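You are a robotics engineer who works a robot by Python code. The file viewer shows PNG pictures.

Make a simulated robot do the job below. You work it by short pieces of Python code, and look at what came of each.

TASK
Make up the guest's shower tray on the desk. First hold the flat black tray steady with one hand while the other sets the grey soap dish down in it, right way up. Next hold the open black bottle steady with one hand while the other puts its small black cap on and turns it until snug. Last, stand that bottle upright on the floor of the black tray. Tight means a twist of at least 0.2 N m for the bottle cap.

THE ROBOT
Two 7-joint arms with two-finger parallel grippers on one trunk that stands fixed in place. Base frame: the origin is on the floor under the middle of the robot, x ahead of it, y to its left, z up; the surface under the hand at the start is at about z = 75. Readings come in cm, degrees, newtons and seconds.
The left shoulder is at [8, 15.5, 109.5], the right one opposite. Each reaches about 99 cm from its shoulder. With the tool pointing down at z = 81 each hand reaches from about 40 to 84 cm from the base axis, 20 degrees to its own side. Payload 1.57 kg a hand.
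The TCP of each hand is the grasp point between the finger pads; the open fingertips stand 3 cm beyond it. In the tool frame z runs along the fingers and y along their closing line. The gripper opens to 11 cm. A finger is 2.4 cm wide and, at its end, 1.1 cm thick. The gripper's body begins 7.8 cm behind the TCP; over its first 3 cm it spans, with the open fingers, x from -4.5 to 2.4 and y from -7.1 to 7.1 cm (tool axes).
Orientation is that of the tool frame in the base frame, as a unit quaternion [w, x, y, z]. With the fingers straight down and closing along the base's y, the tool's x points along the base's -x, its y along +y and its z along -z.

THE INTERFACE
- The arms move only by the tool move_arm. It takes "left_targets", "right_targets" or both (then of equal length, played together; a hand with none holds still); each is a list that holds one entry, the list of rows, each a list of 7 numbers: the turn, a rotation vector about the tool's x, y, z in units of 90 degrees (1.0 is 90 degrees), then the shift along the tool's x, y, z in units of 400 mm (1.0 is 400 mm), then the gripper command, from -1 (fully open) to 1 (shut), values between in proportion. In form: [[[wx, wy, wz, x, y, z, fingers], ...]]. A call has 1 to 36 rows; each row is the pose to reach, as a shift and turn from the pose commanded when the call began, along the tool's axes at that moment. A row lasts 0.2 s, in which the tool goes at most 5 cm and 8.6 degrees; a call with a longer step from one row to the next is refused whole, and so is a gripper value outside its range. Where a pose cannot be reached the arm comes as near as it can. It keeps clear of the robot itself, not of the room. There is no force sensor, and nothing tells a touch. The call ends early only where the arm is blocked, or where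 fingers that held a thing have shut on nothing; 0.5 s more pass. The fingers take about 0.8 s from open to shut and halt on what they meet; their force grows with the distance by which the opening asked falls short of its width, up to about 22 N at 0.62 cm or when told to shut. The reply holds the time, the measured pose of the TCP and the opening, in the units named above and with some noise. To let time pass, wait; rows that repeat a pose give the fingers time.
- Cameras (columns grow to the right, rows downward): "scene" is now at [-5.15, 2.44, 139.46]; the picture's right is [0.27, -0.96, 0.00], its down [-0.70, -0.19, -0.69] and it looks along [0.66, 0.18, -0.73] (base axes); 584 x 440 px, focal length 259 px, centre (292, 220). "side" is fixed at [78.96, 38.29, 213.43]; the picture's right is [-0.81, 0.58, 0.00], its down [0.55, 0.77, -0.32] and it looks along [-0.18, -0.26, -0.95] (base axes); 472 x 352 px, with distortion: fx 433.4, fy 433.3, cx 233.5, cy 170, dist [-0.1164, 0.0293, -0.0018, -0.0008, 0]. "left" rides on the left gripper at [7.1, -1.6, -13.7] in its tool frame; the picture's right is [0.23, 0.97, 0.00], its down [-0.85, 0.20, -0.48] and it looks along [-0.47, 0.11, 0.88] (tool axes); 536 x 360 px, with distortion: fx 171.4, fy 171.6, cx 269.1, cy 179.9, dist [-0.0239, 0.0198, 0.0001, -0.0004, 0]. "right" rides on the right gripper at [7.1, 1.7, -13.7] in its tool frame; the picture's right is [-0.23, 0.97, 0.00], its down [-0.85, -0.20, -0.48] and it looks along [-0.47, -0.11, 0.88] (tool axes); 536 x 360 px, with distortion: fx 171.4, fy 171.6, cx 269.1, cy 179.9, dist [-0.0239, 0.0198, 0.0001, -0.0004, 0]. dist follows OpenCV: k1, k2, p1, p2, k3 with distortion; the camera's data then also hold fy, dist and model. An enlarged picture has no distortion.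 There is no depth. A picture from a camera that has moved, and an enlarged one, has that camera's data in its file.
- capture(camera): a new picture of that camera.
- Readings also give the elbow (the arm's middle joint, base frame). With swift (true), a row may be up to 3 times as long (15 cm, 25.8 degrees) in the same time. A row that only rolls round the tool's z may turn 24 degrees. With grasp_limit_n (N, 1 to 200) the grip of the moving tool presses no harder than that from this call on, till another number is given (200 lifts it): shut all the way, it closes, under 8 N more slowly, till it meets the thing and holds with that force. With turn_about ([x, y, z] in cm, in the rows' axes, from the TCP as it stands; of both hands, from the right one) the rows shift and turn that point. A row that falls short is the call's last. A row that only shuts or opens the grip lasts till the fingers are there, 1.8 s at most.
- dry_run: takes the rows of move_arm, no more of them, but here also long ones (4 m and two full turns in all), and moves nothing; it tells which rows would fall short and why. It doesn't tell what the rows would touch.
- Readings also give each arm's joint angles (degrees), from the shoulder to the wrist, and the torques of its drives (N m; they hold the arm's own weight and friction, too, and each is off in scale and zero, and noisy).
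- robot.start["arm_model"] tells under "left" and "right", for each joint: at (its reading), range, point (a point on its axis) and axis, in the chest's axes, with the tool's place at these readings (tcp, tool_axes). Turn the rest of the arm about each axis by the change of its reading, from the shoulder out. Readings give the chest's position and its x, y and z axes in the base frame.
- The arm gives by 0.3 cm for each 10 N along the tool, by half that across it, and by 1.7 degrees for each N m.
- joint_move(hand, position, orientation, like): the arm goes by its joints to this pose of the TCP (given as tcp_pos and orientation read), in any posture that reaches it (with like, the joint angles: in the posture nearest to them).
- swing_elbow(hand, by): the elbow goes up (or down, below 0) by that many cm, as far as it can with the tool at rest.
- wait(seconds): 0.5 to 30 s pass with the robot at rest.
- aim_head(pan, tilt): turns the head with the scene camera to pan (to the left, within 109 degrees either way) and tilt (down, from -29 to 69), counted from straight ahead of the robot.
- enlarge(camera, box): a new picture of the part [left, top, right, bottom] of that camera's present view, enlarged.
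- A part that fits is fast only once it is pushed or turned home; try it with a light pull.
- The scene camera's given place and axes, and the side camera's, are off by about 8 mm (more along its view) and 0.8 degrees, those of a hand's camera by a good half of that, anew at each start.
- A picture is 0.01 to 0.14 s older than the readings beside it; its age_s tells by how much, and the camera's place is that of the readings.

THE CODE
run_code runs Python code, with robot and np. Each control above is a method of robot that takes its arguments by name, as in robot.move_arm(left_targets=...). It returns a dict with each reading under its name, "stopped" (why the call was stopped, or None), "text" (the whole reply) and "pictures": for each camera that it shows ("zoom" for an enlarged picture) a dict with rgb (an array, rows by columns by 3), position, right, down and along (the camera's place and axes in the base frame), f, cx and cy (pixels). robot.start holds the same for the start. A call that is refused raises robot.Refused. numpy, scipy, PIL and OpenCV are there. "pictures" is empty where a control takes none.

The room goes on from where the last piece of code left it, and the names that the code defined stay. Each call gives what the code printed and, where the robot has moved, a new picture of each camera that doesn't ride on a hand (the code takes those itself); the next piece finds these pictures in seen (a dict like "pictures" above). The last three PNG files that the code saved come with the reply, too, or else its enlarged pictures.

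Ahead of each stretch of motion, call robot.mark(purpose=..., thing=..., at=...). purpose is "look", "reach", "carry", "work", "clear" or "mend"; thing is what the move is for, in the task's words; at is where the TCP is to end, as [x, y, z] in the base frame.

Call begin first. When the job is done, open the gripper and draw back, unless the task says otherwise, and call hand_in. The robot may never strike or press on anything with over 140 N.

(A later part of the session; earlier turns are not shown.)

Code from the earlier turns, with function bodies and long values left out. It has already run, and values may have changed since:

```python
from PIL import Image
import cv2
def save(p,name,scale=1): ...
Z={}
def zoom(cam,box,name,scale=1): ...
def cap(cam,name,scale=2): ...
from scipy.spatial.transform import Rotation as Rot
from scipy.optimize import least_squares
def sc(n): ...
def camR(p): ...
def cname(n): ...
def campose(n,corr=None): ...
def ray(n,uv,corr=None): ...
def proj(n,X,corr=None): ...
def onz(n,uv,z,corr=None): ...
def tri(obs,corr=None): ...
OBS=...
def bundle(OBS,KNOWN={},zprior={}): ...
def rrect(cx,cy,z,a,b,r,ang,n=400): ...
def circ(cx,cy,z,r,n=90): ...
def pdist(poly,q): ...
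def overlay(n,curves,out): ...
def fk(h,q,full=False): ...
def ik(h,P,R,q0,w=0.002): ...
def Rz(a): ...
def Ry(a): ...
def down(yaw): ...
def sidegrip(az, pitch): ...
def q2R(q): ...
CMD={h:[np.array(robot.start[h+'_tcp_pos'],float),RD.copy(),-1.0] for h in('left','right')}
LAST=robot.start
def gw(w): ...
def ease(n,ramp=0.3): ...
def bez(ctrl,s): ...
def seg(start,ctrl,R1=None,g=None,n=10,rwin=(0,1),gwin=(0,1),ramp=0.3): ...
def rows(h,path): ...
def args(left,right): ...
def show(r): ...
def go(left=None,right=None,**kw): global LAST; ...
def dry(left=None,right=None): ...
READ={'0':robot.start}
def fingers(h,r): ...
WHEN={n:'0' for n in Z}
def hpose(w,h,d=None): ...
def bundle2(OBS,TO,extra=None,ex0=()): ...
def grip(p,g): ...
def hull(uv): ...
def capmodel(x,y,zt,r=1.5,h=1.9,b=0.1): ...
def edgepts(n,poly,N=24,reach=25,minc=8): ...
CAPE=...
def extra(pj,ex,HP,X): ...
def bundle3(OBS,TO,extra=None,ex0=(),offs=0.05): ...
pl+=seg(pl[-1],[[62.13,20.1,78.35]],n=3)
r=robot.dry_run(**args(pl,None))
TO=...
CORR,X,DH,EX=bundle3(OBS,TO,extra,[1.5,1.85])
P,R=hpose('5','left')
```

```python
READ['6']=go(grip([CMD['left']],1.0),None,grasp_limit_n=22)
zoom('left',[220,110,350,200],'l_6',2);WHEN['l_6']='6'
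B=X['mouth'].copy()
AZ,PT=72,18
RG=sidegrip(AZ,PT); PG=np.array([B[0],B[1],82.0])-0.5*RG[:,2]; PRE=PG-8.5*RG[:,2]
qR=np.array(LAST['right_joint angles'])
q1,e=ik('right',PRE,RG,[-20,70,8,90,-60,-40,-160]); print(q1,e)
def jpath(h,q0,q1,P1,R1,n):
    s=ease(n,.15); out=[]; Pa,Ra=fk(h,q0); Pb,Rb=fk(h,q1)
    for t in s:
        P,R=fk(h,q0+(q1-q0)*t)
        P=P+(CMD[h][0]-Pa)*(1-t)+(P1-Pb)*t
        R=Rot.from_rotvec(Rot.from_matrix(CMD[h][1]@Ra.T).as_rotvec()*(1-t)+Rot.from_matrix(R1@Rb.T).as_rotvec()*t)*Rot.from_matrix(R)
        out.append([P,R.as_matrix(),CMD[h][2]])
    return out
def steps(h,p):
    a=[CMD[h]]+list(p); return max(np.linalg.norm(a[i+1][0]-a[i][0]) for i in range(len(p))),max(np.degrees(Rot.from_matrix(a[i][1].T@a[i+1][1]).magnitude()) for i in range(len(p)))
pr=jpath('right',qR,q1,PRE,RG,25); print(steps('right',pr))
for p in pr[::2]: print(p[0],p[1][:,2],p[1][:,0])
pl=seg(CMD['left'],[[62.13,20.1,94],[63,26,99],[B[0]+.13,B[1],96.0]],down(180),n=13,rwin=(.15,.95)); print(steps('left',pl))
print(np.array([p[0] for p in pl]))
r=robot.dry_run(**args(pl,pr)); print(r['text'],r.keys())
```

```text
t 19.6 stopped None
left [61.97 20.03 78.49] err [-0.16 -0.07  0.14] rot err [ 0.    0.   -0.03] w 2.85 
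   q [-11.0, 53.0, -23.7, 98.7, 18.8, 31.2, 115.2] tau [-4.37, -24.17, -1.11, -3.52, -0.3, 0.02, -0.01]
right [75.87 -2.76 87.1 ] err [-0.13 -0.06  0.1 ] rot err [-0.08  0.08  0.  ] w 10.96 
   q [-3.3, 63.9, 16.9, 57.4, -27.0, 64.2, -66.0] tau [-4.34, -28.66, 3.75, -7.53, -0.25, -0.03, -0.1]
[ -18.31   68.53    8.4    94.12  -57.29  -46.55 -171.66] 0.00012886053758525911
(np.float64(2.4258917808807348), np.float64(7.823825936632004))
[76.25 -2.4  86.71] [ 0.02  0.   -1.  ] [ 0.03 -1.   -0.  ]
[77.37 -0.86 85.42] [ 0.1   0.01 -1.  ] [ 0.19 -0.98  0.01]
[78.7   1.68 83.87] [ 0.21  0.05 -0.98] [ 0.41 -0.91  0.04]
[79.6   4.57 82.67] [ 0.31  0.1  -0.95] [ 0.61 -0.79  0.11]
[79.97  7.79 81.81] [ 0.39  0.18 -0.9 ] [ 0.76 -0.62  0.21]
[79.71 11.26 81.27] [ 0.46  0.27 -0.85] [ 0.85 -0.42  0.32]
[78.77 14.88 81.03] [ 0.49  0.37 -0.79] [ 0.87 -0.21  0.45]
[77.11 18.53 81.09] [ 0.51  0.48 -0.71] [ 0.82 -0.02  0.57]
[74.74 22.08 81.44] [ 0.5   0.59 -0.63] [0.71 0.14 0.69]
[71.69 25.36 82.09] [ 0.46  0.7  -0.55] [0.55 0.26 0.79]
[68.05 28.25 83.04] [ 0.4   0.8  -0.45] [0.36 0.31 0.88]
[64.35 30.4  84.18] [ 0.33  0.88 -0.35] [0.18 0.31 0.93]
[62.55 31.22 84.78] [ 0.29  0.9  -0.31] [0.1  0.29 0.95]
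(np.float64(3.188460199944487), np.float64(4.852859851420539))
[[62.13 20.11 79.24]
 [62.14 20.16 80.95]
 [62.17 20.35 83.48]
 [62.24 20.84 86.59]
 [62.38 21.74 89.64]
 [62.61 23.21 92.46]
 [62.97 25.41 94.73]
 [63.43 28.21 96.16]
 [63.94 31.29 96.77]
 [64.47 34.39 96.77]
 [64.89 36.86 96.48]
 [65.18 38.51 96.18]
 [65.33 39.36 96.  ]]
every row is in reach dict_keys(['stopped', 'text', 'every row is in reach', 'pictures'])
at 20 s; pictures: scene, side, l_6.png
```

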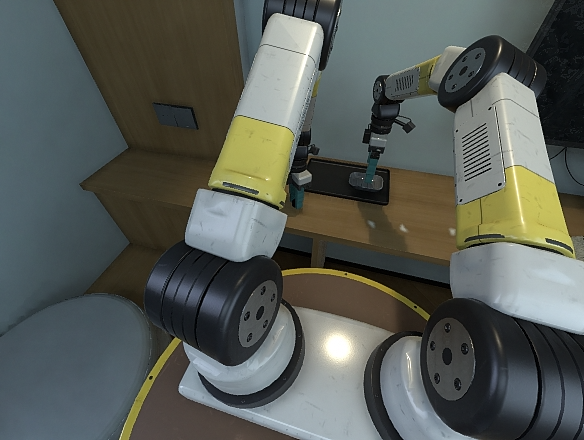

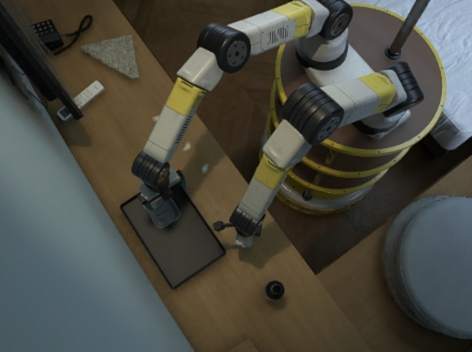

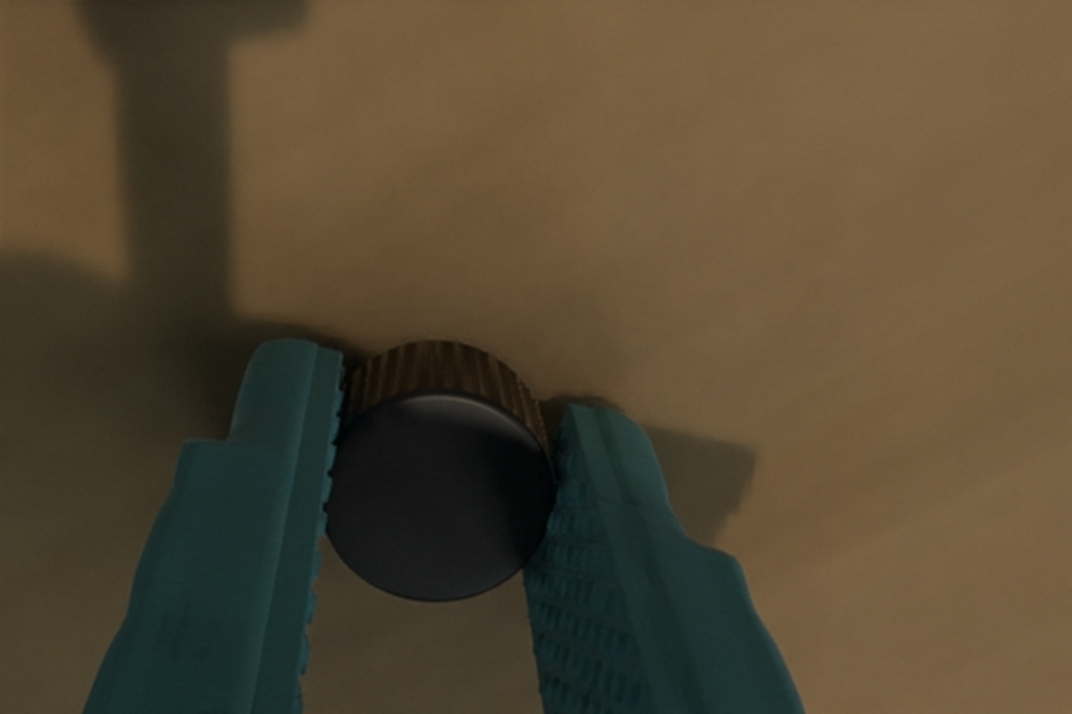

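```python
AZ,PT=79,18
RG=sidegrip(AZ,PT); PG=np.array([B[0],B[1],82.0])-0.5*RG[:,2]; PRE=PG-8.0*RG[:,2]
q1,e=ik('right',PRE,RG,[-20,70,8,90,-60,-40,-160]); print(q1,e)
print(ik('right',PG,RG,q1))
jr=jpath('right',qR,q1,PRE,RG,25)
pos=bez([CMD['right'][0],[76,9,88.5],PRE-10*RG[:,2],PRE],ease(25,.2))
pr=[[P,j[1],-1.0] for P,j in zip(pos,jr)]; print(steps('right',pr))
q=qR.copy()
for p in pr:
    q,e=ik('right',p[0],p[1],q,0.02); print(p[0],q,round(e,2))
qL=LAST['left_joint angles']; print(LAST['left_elbow'])
for j3 in(-35,-24,-10,0):
    print(ik('left',np.array([B[0],B[1],92]),down(195),[5,45,j3,80,15,50,150],0.02))
pl=seg(CMD['left'],[[62.13,20.1,94],[63,26,99.5],[B[0]+.13,B[1],97.3]],down(195),n=14,rwin=(.15,.95)); print(steps('left',pl))
r=robot.dry_run(**args(pl,pr)); print(r['text'])
```

```text
[ -17.17   70.74    7.6    86.5   -72.8   -46.9  -160.08] 0.0002833349494759356
(array([ -23.53,   79.19,    7.65,   71.58,  -72.98,  -42.72, -153.41]), np.float64(0.00027893296248026705))
(np.float64(1.7371492761105476), np.float64(8.0257933508082))
[75.99 -2.26 87.05] [ -3.72  64.59  16.87  56.74 -27.63  63.29 -67.24] 0.0
[75.95 -1.49 87.15] [ -4.19  63.3   16.85  59.73 -28.93  60.01 -68.58] 0.01
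[75.82 -0.37 87.27] [ -4.84  61.47  16.81  64.09 -31.07  55.14 -70.49] 0.02
[75.55  1.08 87.4 ] [ -5.72  59.44  16.73  69.13 -34.03  49.36 -72.54] 0.02
[75.11  2.75 87.53] [ -6.81  57.64  16.6   73.96 -37.53  43.7  -74.06] 0.02
[74.56  4.39 87.62] [ -7.89  56.03  16.39  78.56 -41.7   38.17 -75.07] 0.02
[73.92  6.01 87.69] [ -8.99  54.63  16.07  82.89 -46.74  32.79 -75.39] 0.02
[73.21  7.59 87.73] [-10.13  53.44  15.57  86.92 -52.97  27.59 -74.66] 0.02
[72.46  9.15 87.74] [-11.34  52.48  14.86  90.62 -60.98  22.61 -72.28] 0.03
[71.66 10.7  87.72] [-12.62  51.74  13.92  93.94 -71.92  18.01 -67.12] 0.06
[70.83 12.23 87.69] [-13.65  51.3   13.22  96.85 -88.02  14.37 -57.14] 0.1
[69.99 13.74 87.62] [ -13.25   51.37   14.42   99.39 -109.91   13.25  -42.53] 0.15
[69.14 15.26 87.53] [ -11.57   51.98   17.14  101.66 -130.94   14.48  -29.88] 0.12
[68.3  16.77 87.42] [  -9.75   52.96   19.76  103.48 -147.67   16.41  -21.88] 0.08
[67.46 18.29 87.28] [  -8.1    54.22   21.95  104.76 -161.24   18.35  -17.16] 0.05
[66.66 19.82 87.11] [  -2.81   57.34   29.17  105.37 -164.     20.76  -26.59] 0.16
[65.89 21.36 86.9 ] [   3.63   62.3    37.96  105.46 -164.     22.39  -40.8 ] 0.18
[65.18 22.93 86.66] [   9.07   68.29   45.68  104.95 -164.     22.59  -55.26] 0.14
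[64.54 24.52 86.38] [  12.97   74.44   51.67  103.73 -164.     21.16  -68.92] 0.09
[64.02 26.14 86.05] [  15.34   80.07   55.92  101.71 -164.     18.1   -81.14] 0.06
[63.66 27.79 85.67] [  16.38   84.84   58.71   98.77 -164.     13.49  -91.69] 0.03
[63.51 29.2  85.3 ] [  16.59   88.59   60.35   95.02 -164.      7.44 -100.61] 0.02
[63.51 30.28 84.99] [  16.15   91.11   61.09   91.27 -164.      1.63 -106.89] 0.01
[63.59 31.02 84.76] [  15.5    92.64   61.39   88.28 -164.     -2.67 -110.65] 0.01
[63.65 31.42 84.63] [  15.02   93.41   61.48   86.55 -164.     -5.   -112.45] 0.01
[40.8, 14.13, 130.93]
(array([  1.6 ,  48.1 , -34.11,  78.3 ,  19.76,  56.44, 159.3 ]), np.float64(0.013124433615660628))
(array([  6.91,  45.93, -24.5 ,  78.29,  10.94,  55.13, 165.07]), np.float64(0.011369589767668829))
(array([ 13.8 ,  44.29, -12.71,  78.28,   0.52,  54.58, 172.  ]), np.float64(0.024467622936854293))
(array([ 14.51,  44.21, -11.76,  78.23,   0.01,  54.61, 172.  ]), np.float64(0.19635152559398011))
(np.float64(3.002314924901875), np.float64(6.008302673187334))
every row is in reach
at 20 s; pictures: scene, side
```

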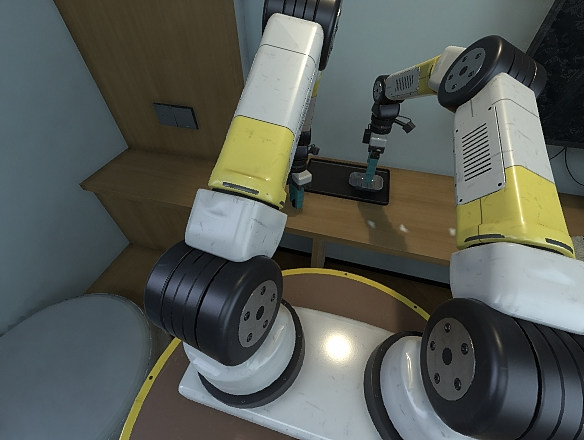

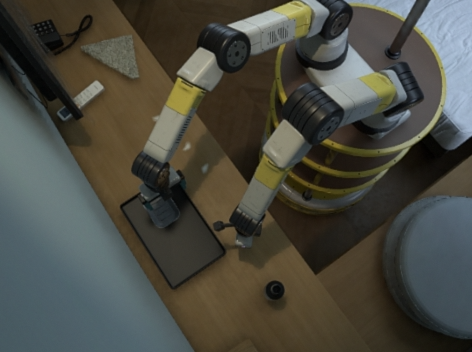

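```python
def wpath(h,q0,q1,P1,R1,pos,s):
    out=[]; Pa,Ra=fk(h,q0); Pb,Rb=fk(h,q1); qs=[]
    for t,Pt in zip(s,pos):
        q=q0+(q1-q0)*t; off=(CMD[h][0]-Pa)*(1-t)+(P1-Pb)*t
        def f(x):
            qq=q.copy(); qq[[0,1,3]]=x; return fk(h,qq)[0]+off-Pt
        q[[0,1,3]]=least_squares(f,q[[0,1,3]]).x; R=fk(h,q)[1]; qs.append(q)
        R=Rot.from_rotvec(Rot.from_matrix(CMD[h][1]@Ra.T).as_rotvec()*(1-t)+Rot.from_matrix(R1@Rb.T).as_rotvec()*t)*Rot.from_matrix(R)
        out.append([Pt,R.as_matrix(),CMD[h][2]])
    return out,np.array(qs)
q1,e=ik('right',PRE,RG,[-15,70,12,86,-75,-44,-160]); print(q1,e)
pos=bez([CMD['right'][0],[76,11,88.5],PRE-8*RG[:,2],PRE],ease(25,.15))
pr,qs=wpath('right',qR,q1,PRE,RG,pos,ease(25,.15)); print(steps('right',pr))
q=qR.copy()
for p,qq in zip(pr,qs):
    q,e=ik('right',p[0],p[1],q,0.02); print(p[0],q,round(e,2),qq[4:])
pl=seg(CMD['left'],[[62.13,20.1,94],[63,26,99.5],[B[0]+.13,B[1],97.3]],down(190),n=14,rwin=(.15,.95))
r=robot.dry_run(**args(pl,pr)); print(r['text'])
r=robot.dry_run(**args(pl,pr+seg(pr[-1],[PG],n=6))); print(r['text'])
```

```text
[ -14.21   71.22   11.91   86.51  -74.97  -43.86 -161.31] 7.3447154995183034e-06
(np.float64(1.6631775638439503), np.float64(8.650657616382956))
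[75.99 -2.23 87.05] [ -3.81  64.73  16.86  56.45 -27.64  63.59 -67.75] 0.0 [-27.62  62.81 -67.23]
[75.95 -1.31 87.14] [ -4.49  63.72  16.84  58.85 -28.91  60.9  -70.08] 0.01 [-28.81  60.13 -69.59]
[75.82  0.04 87.26] [ -5.43  62.27  16.81  62.42 -30.8   56.88 -73.49] 0.01 [-30.57  56.15 -73.1 ]
[75.56  1.67 87.38] [ -6.48  60.62  16.79  66.62 -33.11  52.01 -77.63] 0.02 [-32.72  51.32 -77.36]
[75.19  3.29 87.48] [ -7.43  59.09  16.76  70.67 -35.46  47.15 -81.77] 0.02 [-34.87  46.48 -81.63]
[74.74  4.89 87.55] [ -8.26  57.71  16.73  74.52 -37.82  42.31 -85.89] 0.01 [-37.02  41.63 -85.91]
[74.21  6.46 87.59] [ -8.98  56.49  16.68  78.15 -40.19  37.49 -89.99] 0.01 [-39.17  36.78 -90.18]
[73.61  8.01 87.62] [ -9.6   55.44  16.63  81.52 -42.58  32.69 -94.08] 0.01 [-41.32  31.93 -94.46]
[72.95  9.54 87.61] [-10.12  54.57  16.55  84.63 -44.99  27.89 -98.14] 0.01 [-43.48  27.08 -98.73]
[72.25 11.05 87.59] [ -10.54   53.88   16.44   87.46  -47.42   23.09 -102.16] 0.01 [ -45.63   22.24 -103.01]
[71.51 12.54 87.55] [ -10.9    53.39   16.27   90.    -49.86   18.27 -106.16] 0.02 [ -47.78   17.39 -107.29]
[70.75 14.01 87.48] [ -11.23   53.1    16.02   92.23  -52.29   13.43 -110.13] 0.02 [ -49.93   12.54 -111.56]
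[69.96 15.48 87.39] [ -11.57   53.02   15.62   94.12  -54.57    8.52 -114.19] 0.02 [ -52.08    7.69 -115.84]
[69.15 16.93 87.28] [ -11.99   53.16   15.02   95.68  -56.04    3.49 -118.94] 0.03 [ -54.24    2.84 -120.11]
[68.35 18.38 87.15] [ -12.21   53.58   14.63   96.92  -55.86   -1.45 -125.46] 0.03 [ -56.39   -2.   -124.39]
[67.54 19.82 87.  ] [ -11.91   54.38   14.95   97.83  -56.38   -6.02 -131.62] 0.01 [ -58.54   -6.85 -128.66]
[66.75 21.28 86.82] [ -11.42   55.51   15.49   98.31  -58.64  -10.42 -136.21] 0.02 [ -60.69  -11.7  -132.94]
[65.99 22.74 86.61] [ -10.99   56.94   15.93   98.34  -61.46  -14.81 -140.22] 0.01 [ -62.84  -16.55 -137.22]
[65.26 24.22 86.37] [ -10.65   58.7    16.27   97.89  -64.33  -19.23 -144.18] 0.01 [ -65.    -21.4  -141.49]
[64.61 25.72 86.09] [ -10.41   60.8    16.55   96.89  -67.17  -23.67 -148.16] 0.01 [ -67.15  -26.24 -145.77]
[64.06 27.26 85.76] [ -10.28   63.28   16.78   95.25  -70.01  -28.12 -152.16] 0.01 [ -69.3   -31.09 -150.04]
[63.68 28.82 85.39] [ -10.29   66.19   16.97   92.83  -72.86  -32.58 -156.16] 0.01 [ -71.44  -35.91 -154.3 ]
[63.55 30.12 85.03] [ -10.4    68.93   17.1    90.12  -75.24  -36.25 -159.42] 0.01 [ -73.19  -39.86 -157.77]
[63.59 30.99 84.77] [ -10.53   70.98   17.18   87.84  -76.86  -38.74 -161.6 ] 0.01 [ -74.37  -42.51 -160.11]
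[63.65 31.42 84.63] [ -10.61   72.1    17.22   86.52  -77.7   -40.03 -162.72] 0.0 [ -74.97  -43.86 -161.31]
every row is in reach
every row is in reach
at 20 s; pictures: scene, side
```

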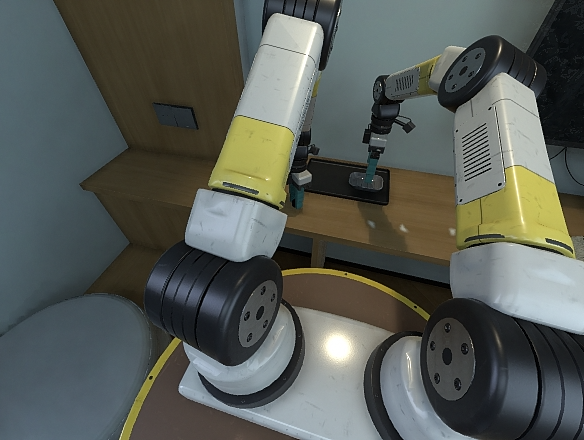

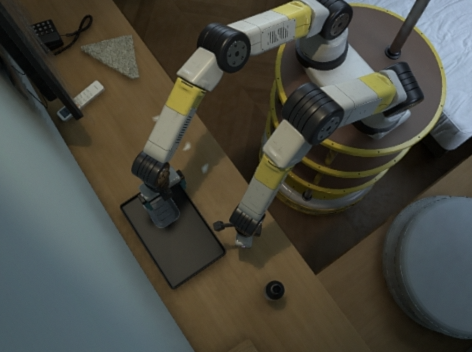

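```python
N=27
pos=bez([CMD['right'][0],[76,11,88.5],PRE-8*RG[:,2],PRE],ease(N,.15))
pr,qs=wpath('right',qR,q1,PRE,RG,pos,ease(N,.15)); print(steps('right',pr))
pl=seg(CMD['left'],[[62.13,20.1,94],[63,26,99.5],[B[0]+.13,B[1],97.3]],down(190),n=15,rwin=(.15,.95))
r=robot.dry_run(**args(pl,pr)); print(r['text'])
if 'every row is in reach'==r['text'].strip():
    robot.mark(purpose='reach',thing='open black bottle (right hand; the left brings the small black cap)',at=[float(v) for v in PG])
    READ['7']=go(pl,pr); print(LAST['left_elbow'],LAST['right_elbow'])
    zoom('left',[220,100,350,190],'l_7',2);cap('right','right7');WHEN['l_7']=WHEN['right7']='7'
```

```text
(np.float64(1.5399809493600283), np.float64(8.0230006392108))
every row is in reach
t 26.2 stopped None
left [65.22 39.26 97.34] err [-0.11 -0.1   0.04] rot err [-0.24  0.09  0.1 ] w 2.85 
   q [-4.9, 46.4, -45.0, 77.1, 25.8, 63.8, 150.6] tau [-4.01, -25.07, -3.02, -5.9, -0.32, -0.05, 0.03]
right [63.51 31.24 84.68] err [-0.14 -0.18  0.05] rot err [-0.2   0.    0.26] w 10.96 
   q [-22.4, 69.6, 0.0, 88.0, -68.5, -52.3, -158.8] tau [-3.86, -26.94, 3.01, -5.0, 0.13, -1.32, -0.12]
[38.16, 19.82, 134.2] [43.12, -2.85, 121.8]
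at 26 s; pictures: scene, side, l_7.png, right7.png
```

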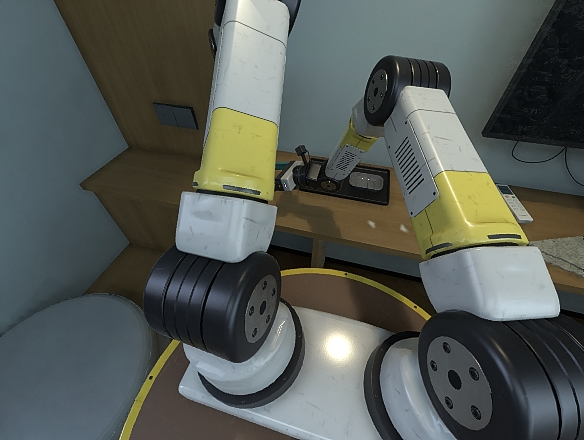

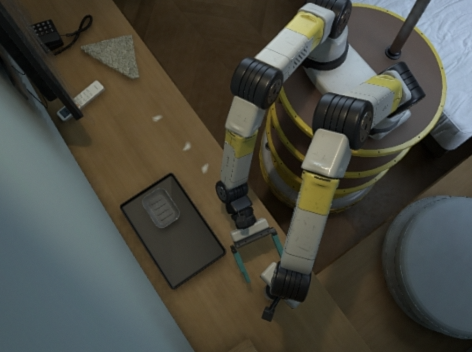

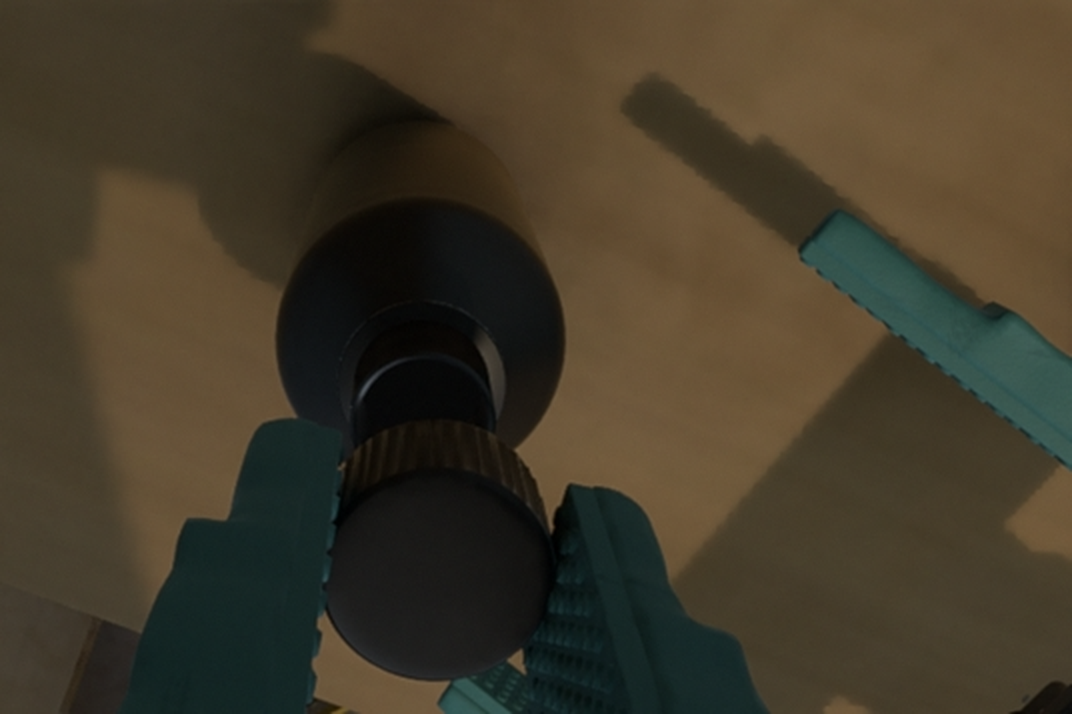

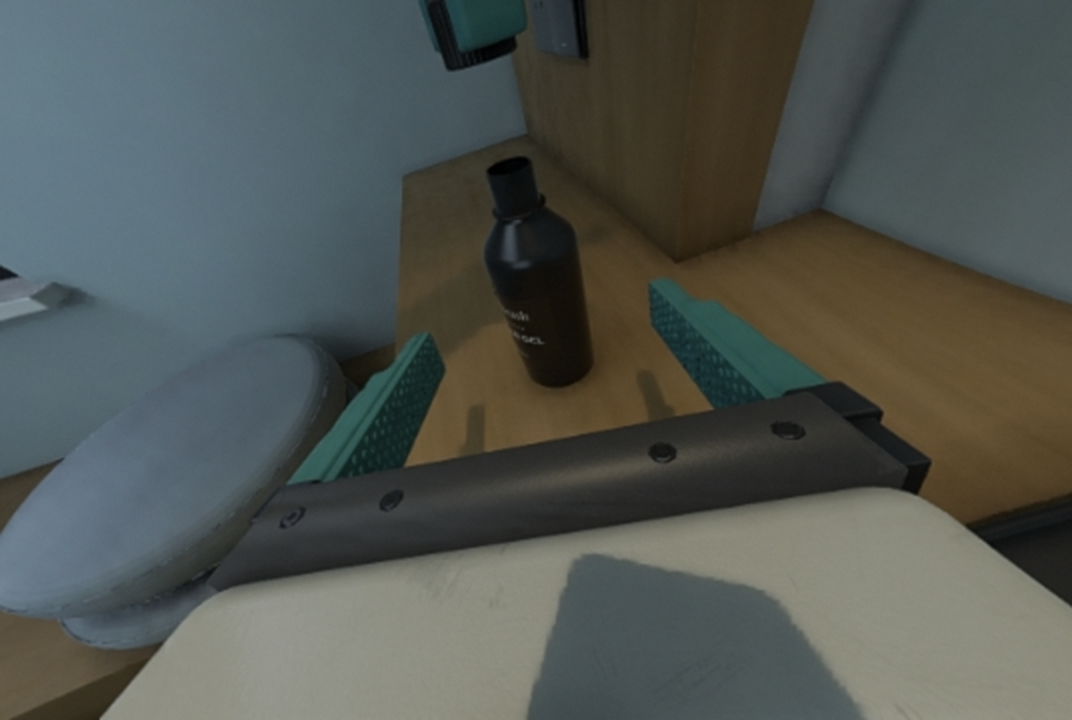

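```python
zoom('right',[170,0,340,125],'r_7',2);WHEN['r_7']='7'
def capcurves(w):
    P,R=hpose(w,'left'); return [P+circ(0,0,z,1.5)@R.T for z in(1.65,3.48)]
def botcurves(m): return [circ(*m,1.17),circ(m[0],m[1],m[2]-1.85,1.5),circ(m[0],m[1],m[2]-4.6,2.8),circ(m[0],m[1],75.2,2.8)]
overlay('l_7',capcurves('7')+botcurves(B)+fingers('right',LAST),'a.png')
overlay('r_7',capcurves('7')+botcurves(B),'b.png')
```

```text
at 26 s; pictures: r_7.png, a.png, b.png
```

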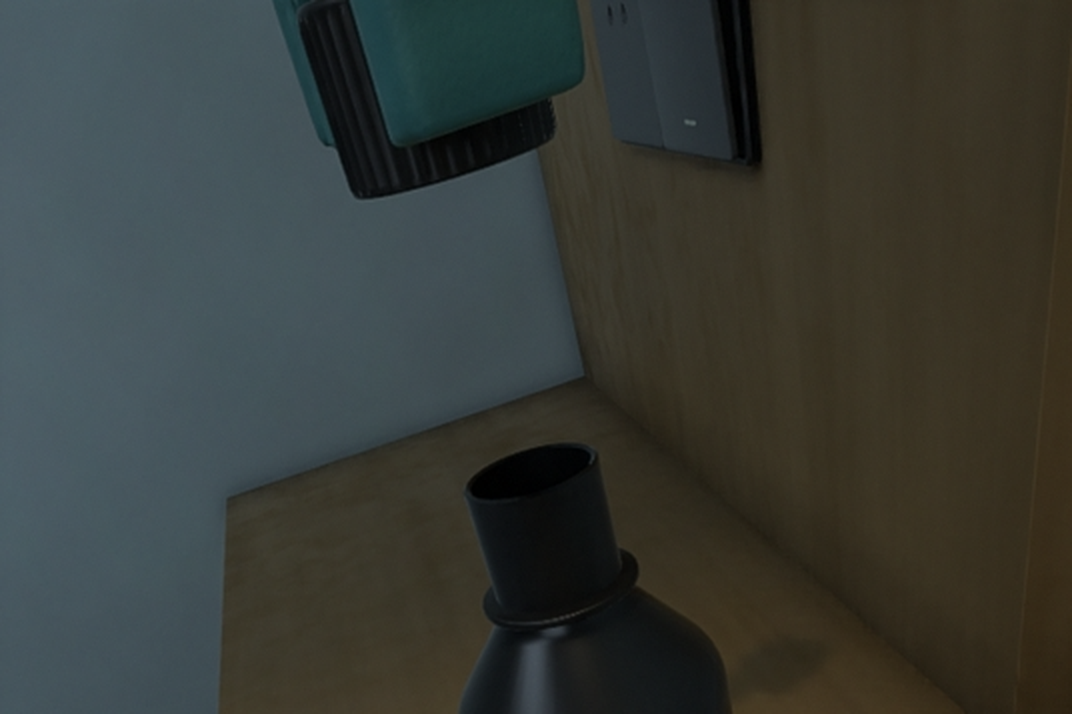

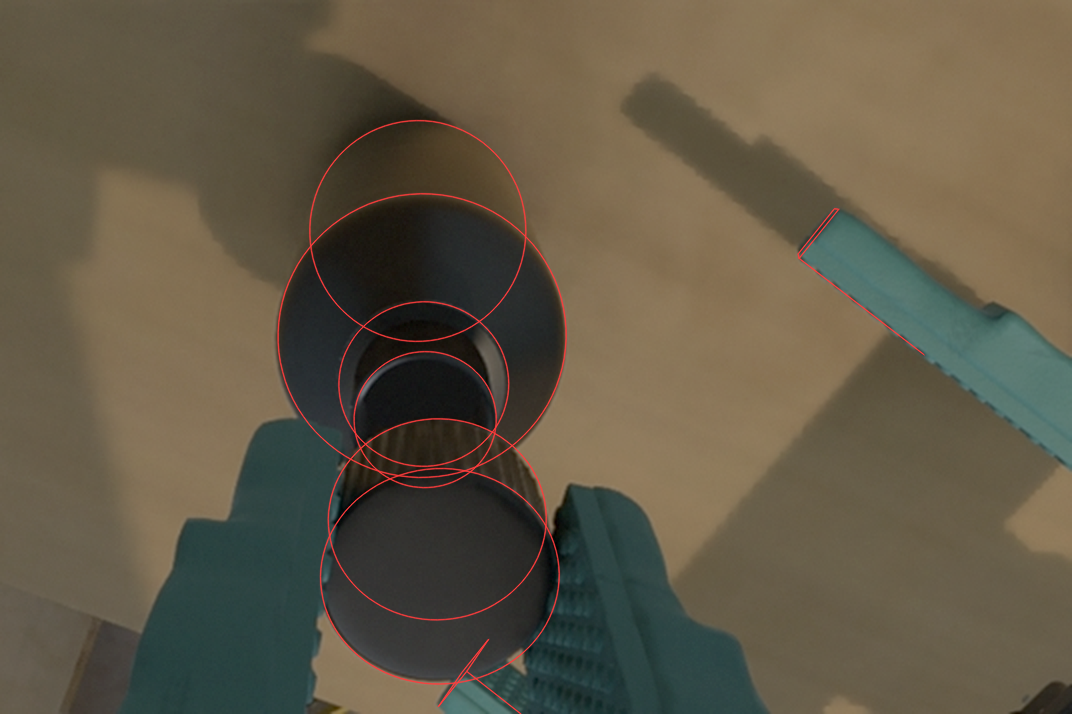

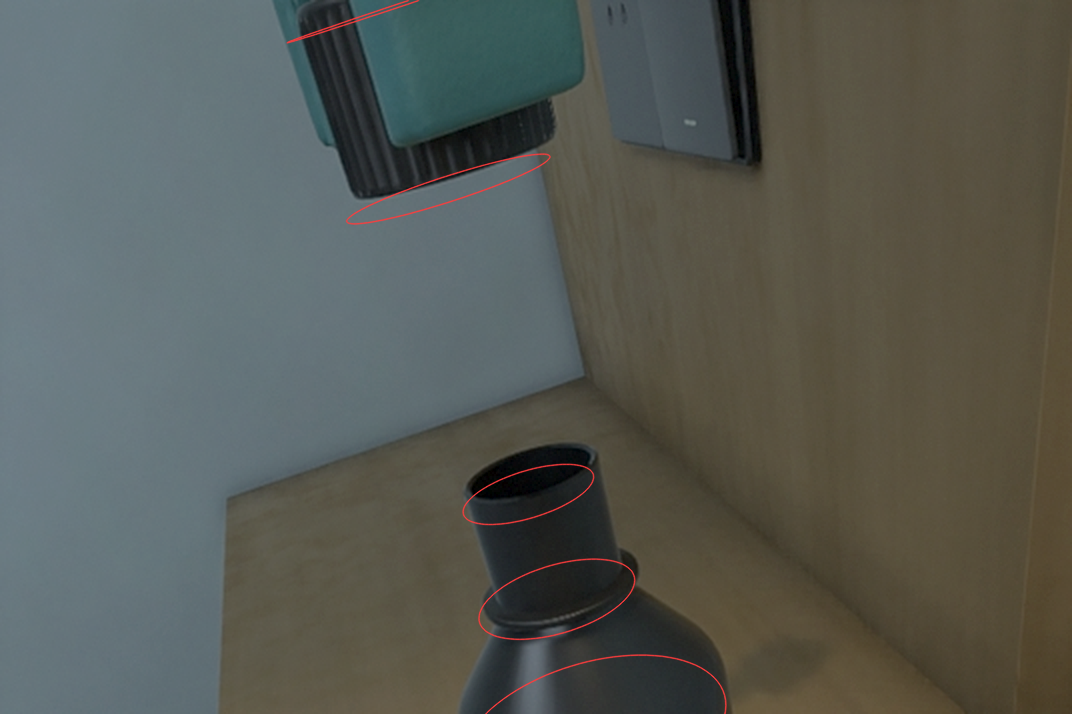

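```python
OBS['mouth'].update({'r_7':(531,473),'l_7':(425,420)})
def extra2(pj,ex,HP,X):
    out=extra(pj,ex,HP,X); P,R=HP[('7','left')][1]
    out.append((pj('r_7',P+R@[0,0,3.48])-(454,166))/3.)
    return out
CORR,X,DH,EX=bundle3(OBS,TO,extra2,[1.5,1.85]); B=X['mouth'].copy()
PG=np.array([B[0],B[1],82.0])-0.5*RG[:,2]+[.12,.12,-.05]
pr=seg(CMD['right'],[PG],n=7); pr+=grip(pr,1.0)
robot.mark(purpose='reach',thing='open black bottle',at=[float(v) for v in PG])
READ['8']=go(None,pr,grasp_limit_n=20)
zoom('left',[220,100,350,190],'l_8',2);zoom('right',[150,0,370,160],'r_8',2);WHEN['l_8']=WHEN['r_8']='8'
overlay('l_8',capcurves('8')+botcurves(B),'a.png')
overlay('r_8',botcurves(B),'b.png')
```

```text
res cap r_bot [0.59 1.86]
  res l_1 tip 1 -1 [ 3.36 -0.7 ]
  res l_1 tip 1 1 [ 3.42 -1.54]
  res l_1 tip -1 1 [3.07 0.7 ]
  res r_1 tip -1 -1 [-0.74 -3.2 ]
  res s_fing0 tip -1 -1 [ 0.02 -2.02]
  res l_5 tip 1 1 [-1.86 -1.04]
cost 76.48907283058672 380 tp [ 1.14  0.11  2.97  2.36 -8.82  2.52  4.59 -0.04 -0.11  0.18  0.02] 0.21508899927650513
{'s': array([-0.42, -0.29,  1.93,  0.24, -0.15,  0.05]), 't': array([ 0.25, -0.32, -0.21,  0.29, -0.39, -0.67]), 'l': array([-0.43, -0.03, -0.06,  0.62,  0.15, -0.24]), 'r': array([-0.13, -0.19,  0.71, -0.52,  0.23,  0.48])}
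{('5', 'left'): array([ 0.08,  0.01, -0.02,  0.02, -0.03, -0.  ])}
ex [1.5  1.84] [0.01 0.03]
cap [62.02 20.1  76.89] [0.03 0.03 0.05]
mouth [65.21 39.39 89.85] [0.04 0.04 0.05]
smudge [59.73 -6.33 75.12] [0.08 0.08 0.12]
t 29.5 stopped None
left [65.32 39.12 97.36] err [-0.01 -0.24  0.06] rot err [-0.24  0.09  0.21] w 2.85 
   q [-4.8, 46.6, -45.0, 76.9, 25.8, 63.8, 150.7] tau [-4.22, -25.22, -2.86, -6.47, -0.2, 0.07, -0.02]
right [65.11 38.93 82.33] err [-0.13 -0.11  0.23] rot err [0.09 0.15 0.28] w 5.55 
   q [-27.3, 78.2, 1.4, 72.7, -68.7, -47.0, -152.2] tau [-2.97, -28.24, 2.32, -6.48, 0.19, -0.92, -0.21]
at 30 s; pictures: scene, side, r_8.png, a.png, b.png
```

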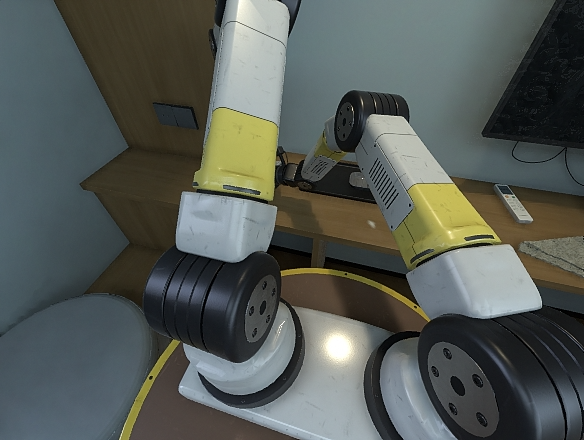

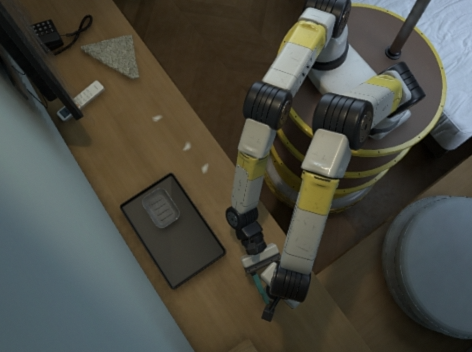

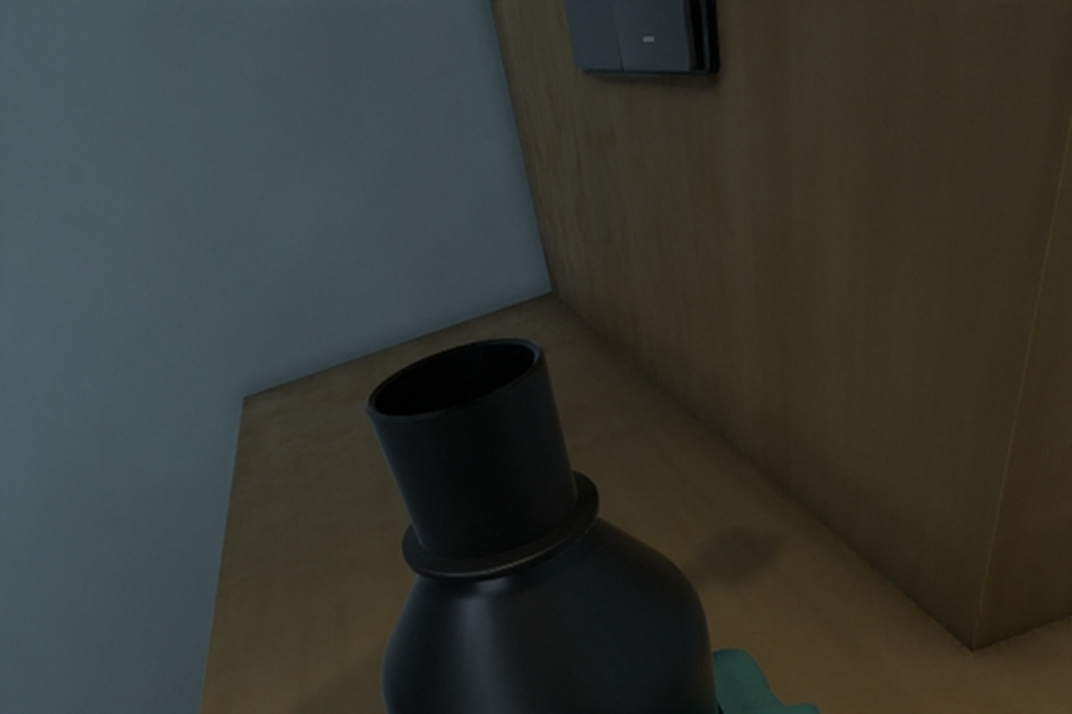

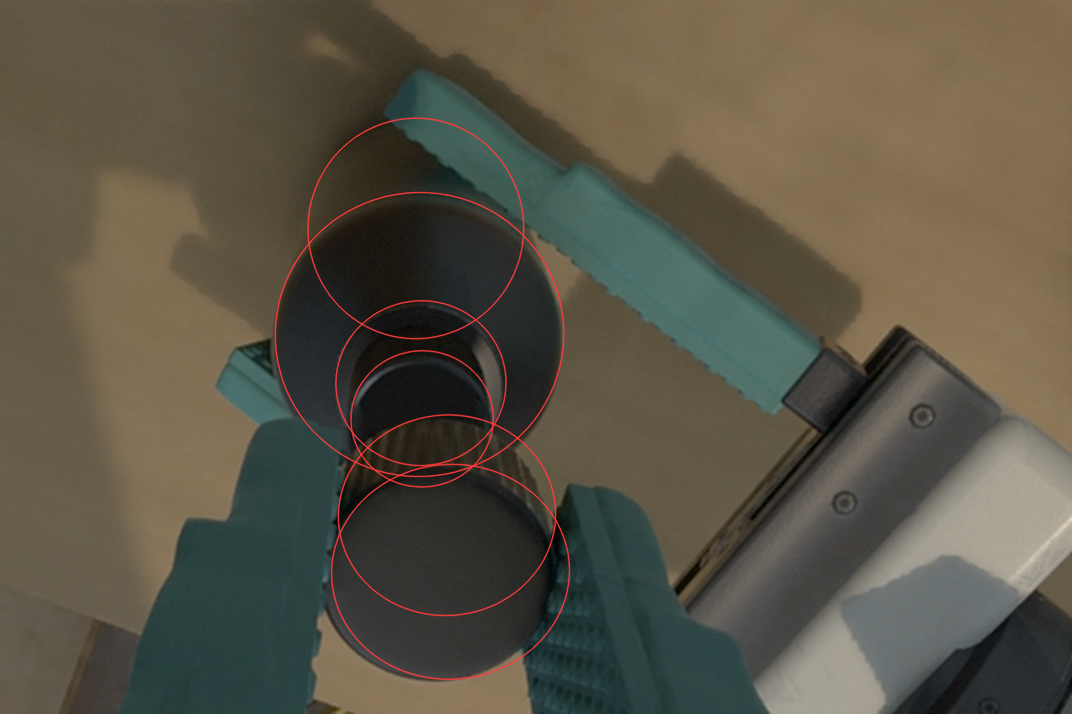

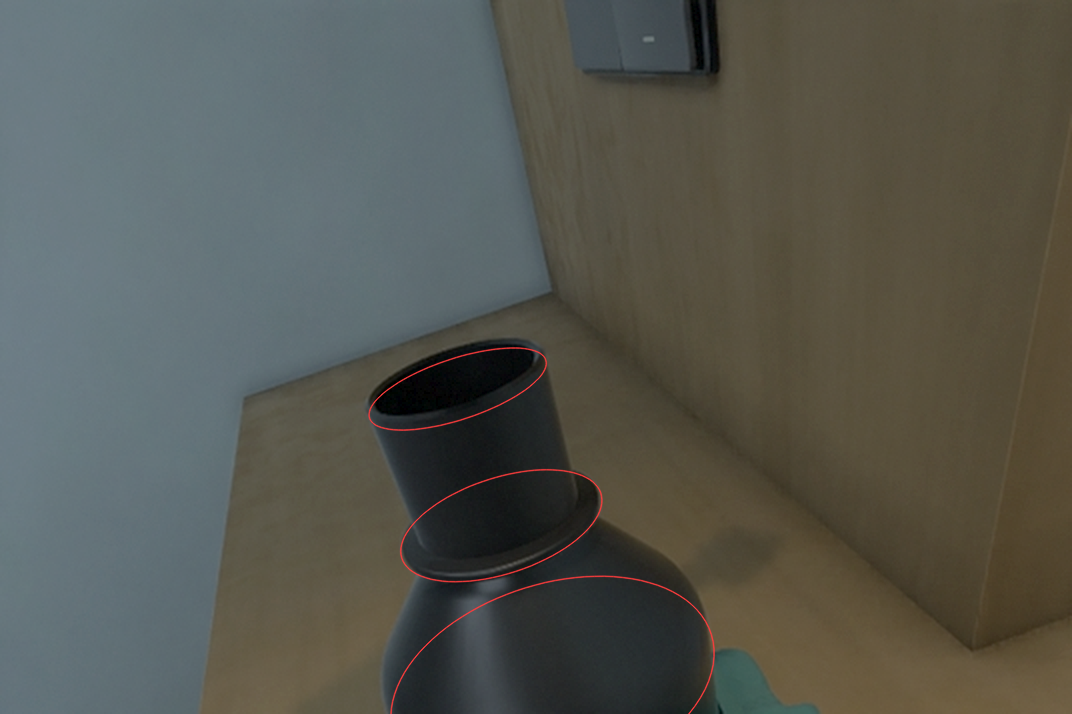

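```python
MOUNT={}
for h,prs in{'left':[('left0','0'),('l_1','1'),('l_2','2'),('l_5','5'),('l_6','6'),('l_7','7'),('l_8','8')],'right':[('right0','0'),('r_1','1'),('r_2','2'),('r_3','3'),('r_4','4'),('r_7','7'),('r_8','8')]}.items():
    ts=[];Rs=[]
    for n,w in prs:
        P,R=hpose(w,h); Rc=camR(Z[n]); ts.append(Rc.T@(P-Z[n]['position'])); Rs.append(Rc.T@R)
    Rm=Rot.from_matrix(np.array(Rs)).mean(); MOUNT[h]=(np.mean(ts,0),Rm.as_matrix())
    print(h,np.array(ts)-np.mean(ts,0),np.degrees((Rm.inv()*Rot.from_matrix(np.array(Rs))).as_rotvec()).std(0))
def tcpcam(n):
    t,R=MOUNT['left' if n[0]=='l' else 'right']; Rc=camR(Z[n]); return Z[n]['position']+Rc@t,Rc@R
for n in('l_5','l_6','l_7','l_8','r_8'): P,R=tcpcam(n); print(n,P,np.degrees(R[:,2]))
im=np.array(Image.open('l_8.png').convert('RGB'))[270:700,260:620]; im=(255*(im/255.)**0.5).astype(np.uint8)
Image.fromarray(im).resize((720,860),Image.LANCZOS).save('a.png')
```

```text
left [[-0.27  0.04 -0.04]
 [ 0.06 -0.03 -0.09]
 [ 0.04  0.03 -0.  ]
 [-0.05 -0.02  0.13]
 [ 0.12 -0.05  0.02]
 [ 0.01  0.02 -0.04]
 [ 0.1   0.01  0.03]] [0.09 0.09 0.09]
right [[-0.   -0.05  0.06]
 [-0.03 -0.11  0.18]
 [-0.05 -0.04  0.04]
 [-0.2  -0.04 -0.06]
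 [ 0.03 -0.04 -0.1 ]
 [ 0.11  0.15  0.01]
 [ 0.15  0.12 -0.12]] [0.09 0.04 0.07]
l_5 [62.01 20.   78.59] [ -0.27  -0.1  -57.3 ]
l_6 [62.   20.15 78.53] [  0.07  -0.12 -57.3 ]
l_7 [65.22 39.27 97.29] [ -0.04  -0.24 -57.3 ]
l_8 [65.3  39.22 97.38] [ -0.15  -0.2  -57.3 ]
r_8 [65.01 39.13 82.36] [ 10.17  53.56 -17.63]
at 30 s; pictures: a.png
```

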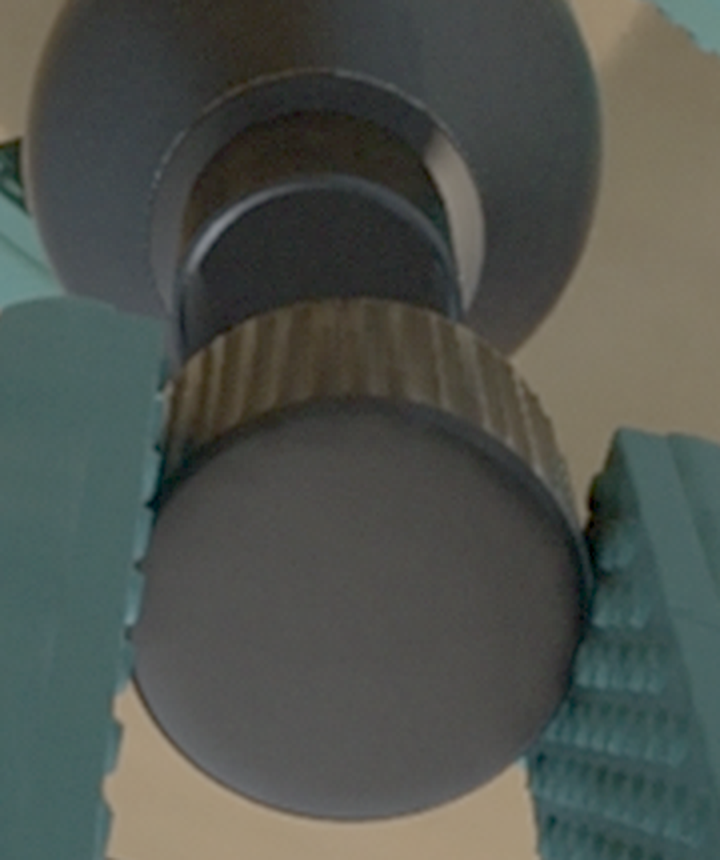

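```python
f=lambda q:np.array(q,float)/2+[260,270]
mq=f([(322,173),(240,197),(400,193),(178,290),(458,290),(195,240),(440,235)])
kq=f([(322,68),(200,115),(430,108),(150,230),(487,230)])
cq=f([(350,297),(250,320),(460,320),(355,818),(230,785),(480,780),(592,600),(140,680)])
zt=97.34-1.63
a=least_squares(lambda x:pdist(proj('l_8',circ(x[0],x[1],89.88,x[2])),mq),[65.2,39.4,1.17]).x
k=least_squares(lambda x:pdist(proj('l_8',circ(x[0],x[1],87.95,x[2])),kq),[65.2,39.4,1.5]).x
b=least_squares(lambda x:pdist(hull(proj('l_8',capmodel(x[0],x[1],zt,x[2],1.84))),cq),[65.2,39.4,1.5]).x
print('mouth',a,'collar',k,'cap',b)
d=((a+k)/2-b)[:2]; print(d)
if np.linalg.norm(d)<0.4:
    tgt=np.r_[CMD['left'][0][:2]+d,93.75]
    robot.mark(purpose='carry',thing='small black cap',at=[float(tgt[0]),float(tgt[1]),92.0])
    READ['9']=go(seg(CMD['left'],[tgt],n=5),None)
    zoom('left',[220,100,350,190],'l_9',2);zoom('right',[150,0,370,160],'r_9',2)
```

```text
mouth [65.13 39.4   1.16] collar [65.15 39.39  1.49] cap [65.22 39.23  1.49]
[-0.08  0.17]
t 30.9 stopped None
left [65.23 39.37 93.67] err [-0.02 -0.16 -0.08] rot err [-0.24  0.09  0.1 ] w 2.85 
   q [-3.7, 48.9, -43.7, 78.8, 27.3, 59.8, 149.3] tau [-4.99, -26.55, -2.91, -5.69, -0.21, -0.06, -0.1]
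right [65.13 38.92 82.33] err [-0.11 -0.12  0.23] rot err [0.15 0.08 0.24] w 5.55 
   q [-27.3, 78.2, 1.4, 72.8, -68.7, -47.0, -152.2] tau [-2.9, -27.95, 2.55, -6.56, 0.21, -1.09, -0.24]
at 31 s; pictures: scene, side, l_9.png, r_9.png
```

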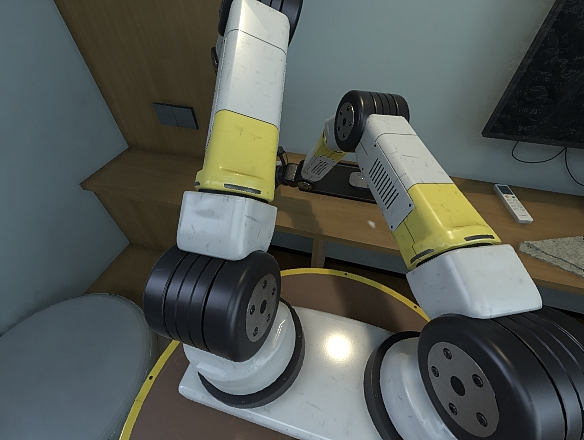

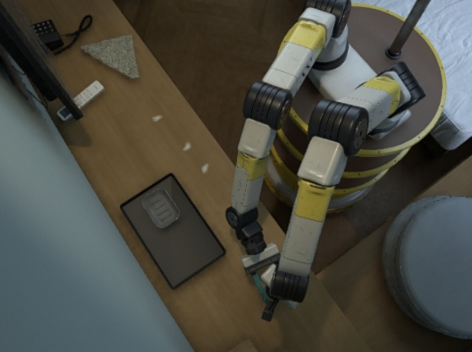

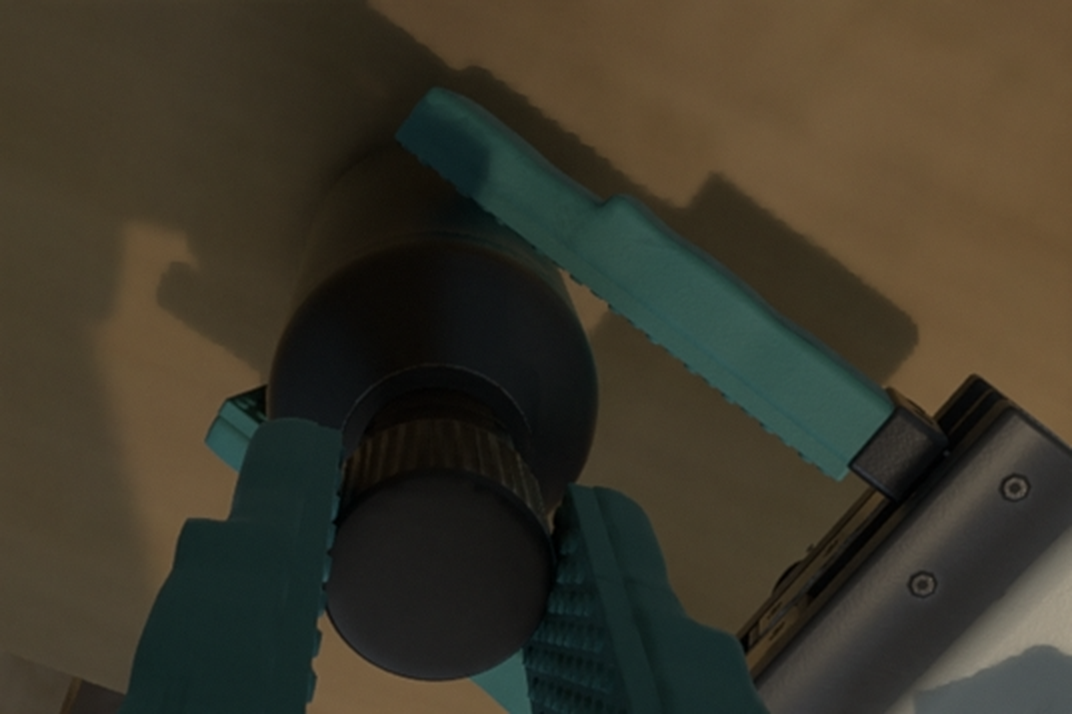

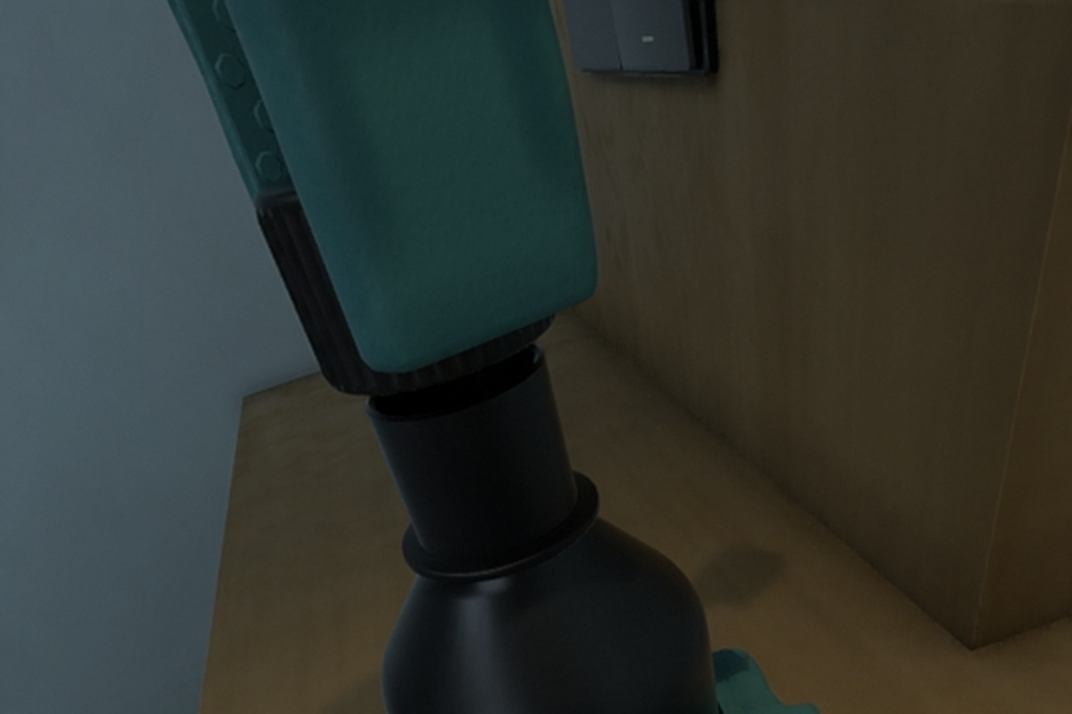

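```python
ax=np.array([np.cos(np.radians(AZ)),np.sin(np.radians(AZ))]); lat=np.array([ax[1],-ax[0]]); B2=np.array([65.14,39.4])
def rfit(n,pts,model,x0):
    s=least_squares(lambda x:pdist(hull(proj(n,model(B2+lat*x[0],*x[1:]))),pts),x0); return s.x,np.abs(s.fun).mean()
print('mouth',rfit('r_8',[(367,406),(400,368),(450,347),(510,338),(543,352),(500,393),(440,416),(390,422)],lambda p,z,r:circ(*p,z,r),[0,89.9,1.17]))
print('collar8',rfit('r_8',[(402,547),(420,573),(460,581),(520,568),(570,541),(598,497),(585,475)],lambda p,z,r:circ(*p,z,r),[0,88,1.5]))
print('collar9',rfit('r_9',[(402,547),(420,573),(460,581),(520,568),(570,541),(598,497),(585,475)],lambda p,z,r:circ(*p,z,r),[0,88,1.5]))
print('cap',rfit('r_9',[(258,218),(290,298),(322,372),(340,391),(375,396),(450,381),(520,350),(553,320)],lambda p,z,r:capmodel(*p,z,r,1.84),[0,92,1.5]))
k=least_squares(lambda x:pdist(proj('l_9',circ(x[0],x[1],87.95,1.49)),[(440,364),(400,370),(365,393),(345,425),(480,374),(510,398),(528,432)]),[65.2,39.4]).x
b=least_squares(lambda x:pdist(hull(proj('l_9',capmodel(x[0],x[1],93.75-1.63,1.49,1.84))),cq),[65.2,39.4]).x
print(k,b,k-b,tcpcam('l_9')[0])
```

```text
mouth (array([ 0.07, 89.97,  1.17]), np.float64(1.4180827239613076))
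collar8 (array([ 0.07, 88.02,  1.48]), np.float64(1.014325685893604))
collar9 (array([ 0.08, 88.01,  1.48]), np.float64(1.0075183688220866))
cap (array([ 0.06, 92.19,  1.45]), np.float64(1.0288444915094415))
[65.13 39.5 ] [65.13 39.53] [ 0.01 -0.03] [65.11 39.48 93.57]
at 31 s; pictures: none, as the robot has not moved
```

```python
tgt=np.r_[CMD['left'][0][:2]+[0.01,-0.02],92.0]
READ['10']=go(seg(CMD['left'],[tgt],n=6),None)
zoom('left',[220,100,350,190],'l_10',2);zoom('right',[150,0,370,160],'r_10',2)
def bright(n,out,g=.6):
    im=np.array(Image.open(n+'.png').convert('RGB')); Image.fromarray((255*(im/255.)**g).astype(np.uint8)).save(out)
bright('r_10','a.png')
```

```text
t 32.3 stopped None
left [65.29 39.59 93.21] err [0.03 0.08 1.21] rot err [-0.79 -0.18  0.1 ] w 2.86 
   q [-2.9, 49.5, -43.2, 78.2, 27.8, 59.8, 148.9] tau [-2.29, -11.1, 0.59, -0.35, 0.06, -0.79, -0.07]
right [65.15 38.91 82.32] err [-0.09 -0.13  0.22] rot err [0.18 0.4  0.07] w 5.55 
   q [-27.3, 78.4, 1.3, 72.3, -69.0, -46.9, -151.5] tau [-3.93, -28.82, 3.28, -6.23, -0.19, -1.59, -0.33]
at 32 s; pictures: scene, side, l_10.png, r_10.png, a.png
```

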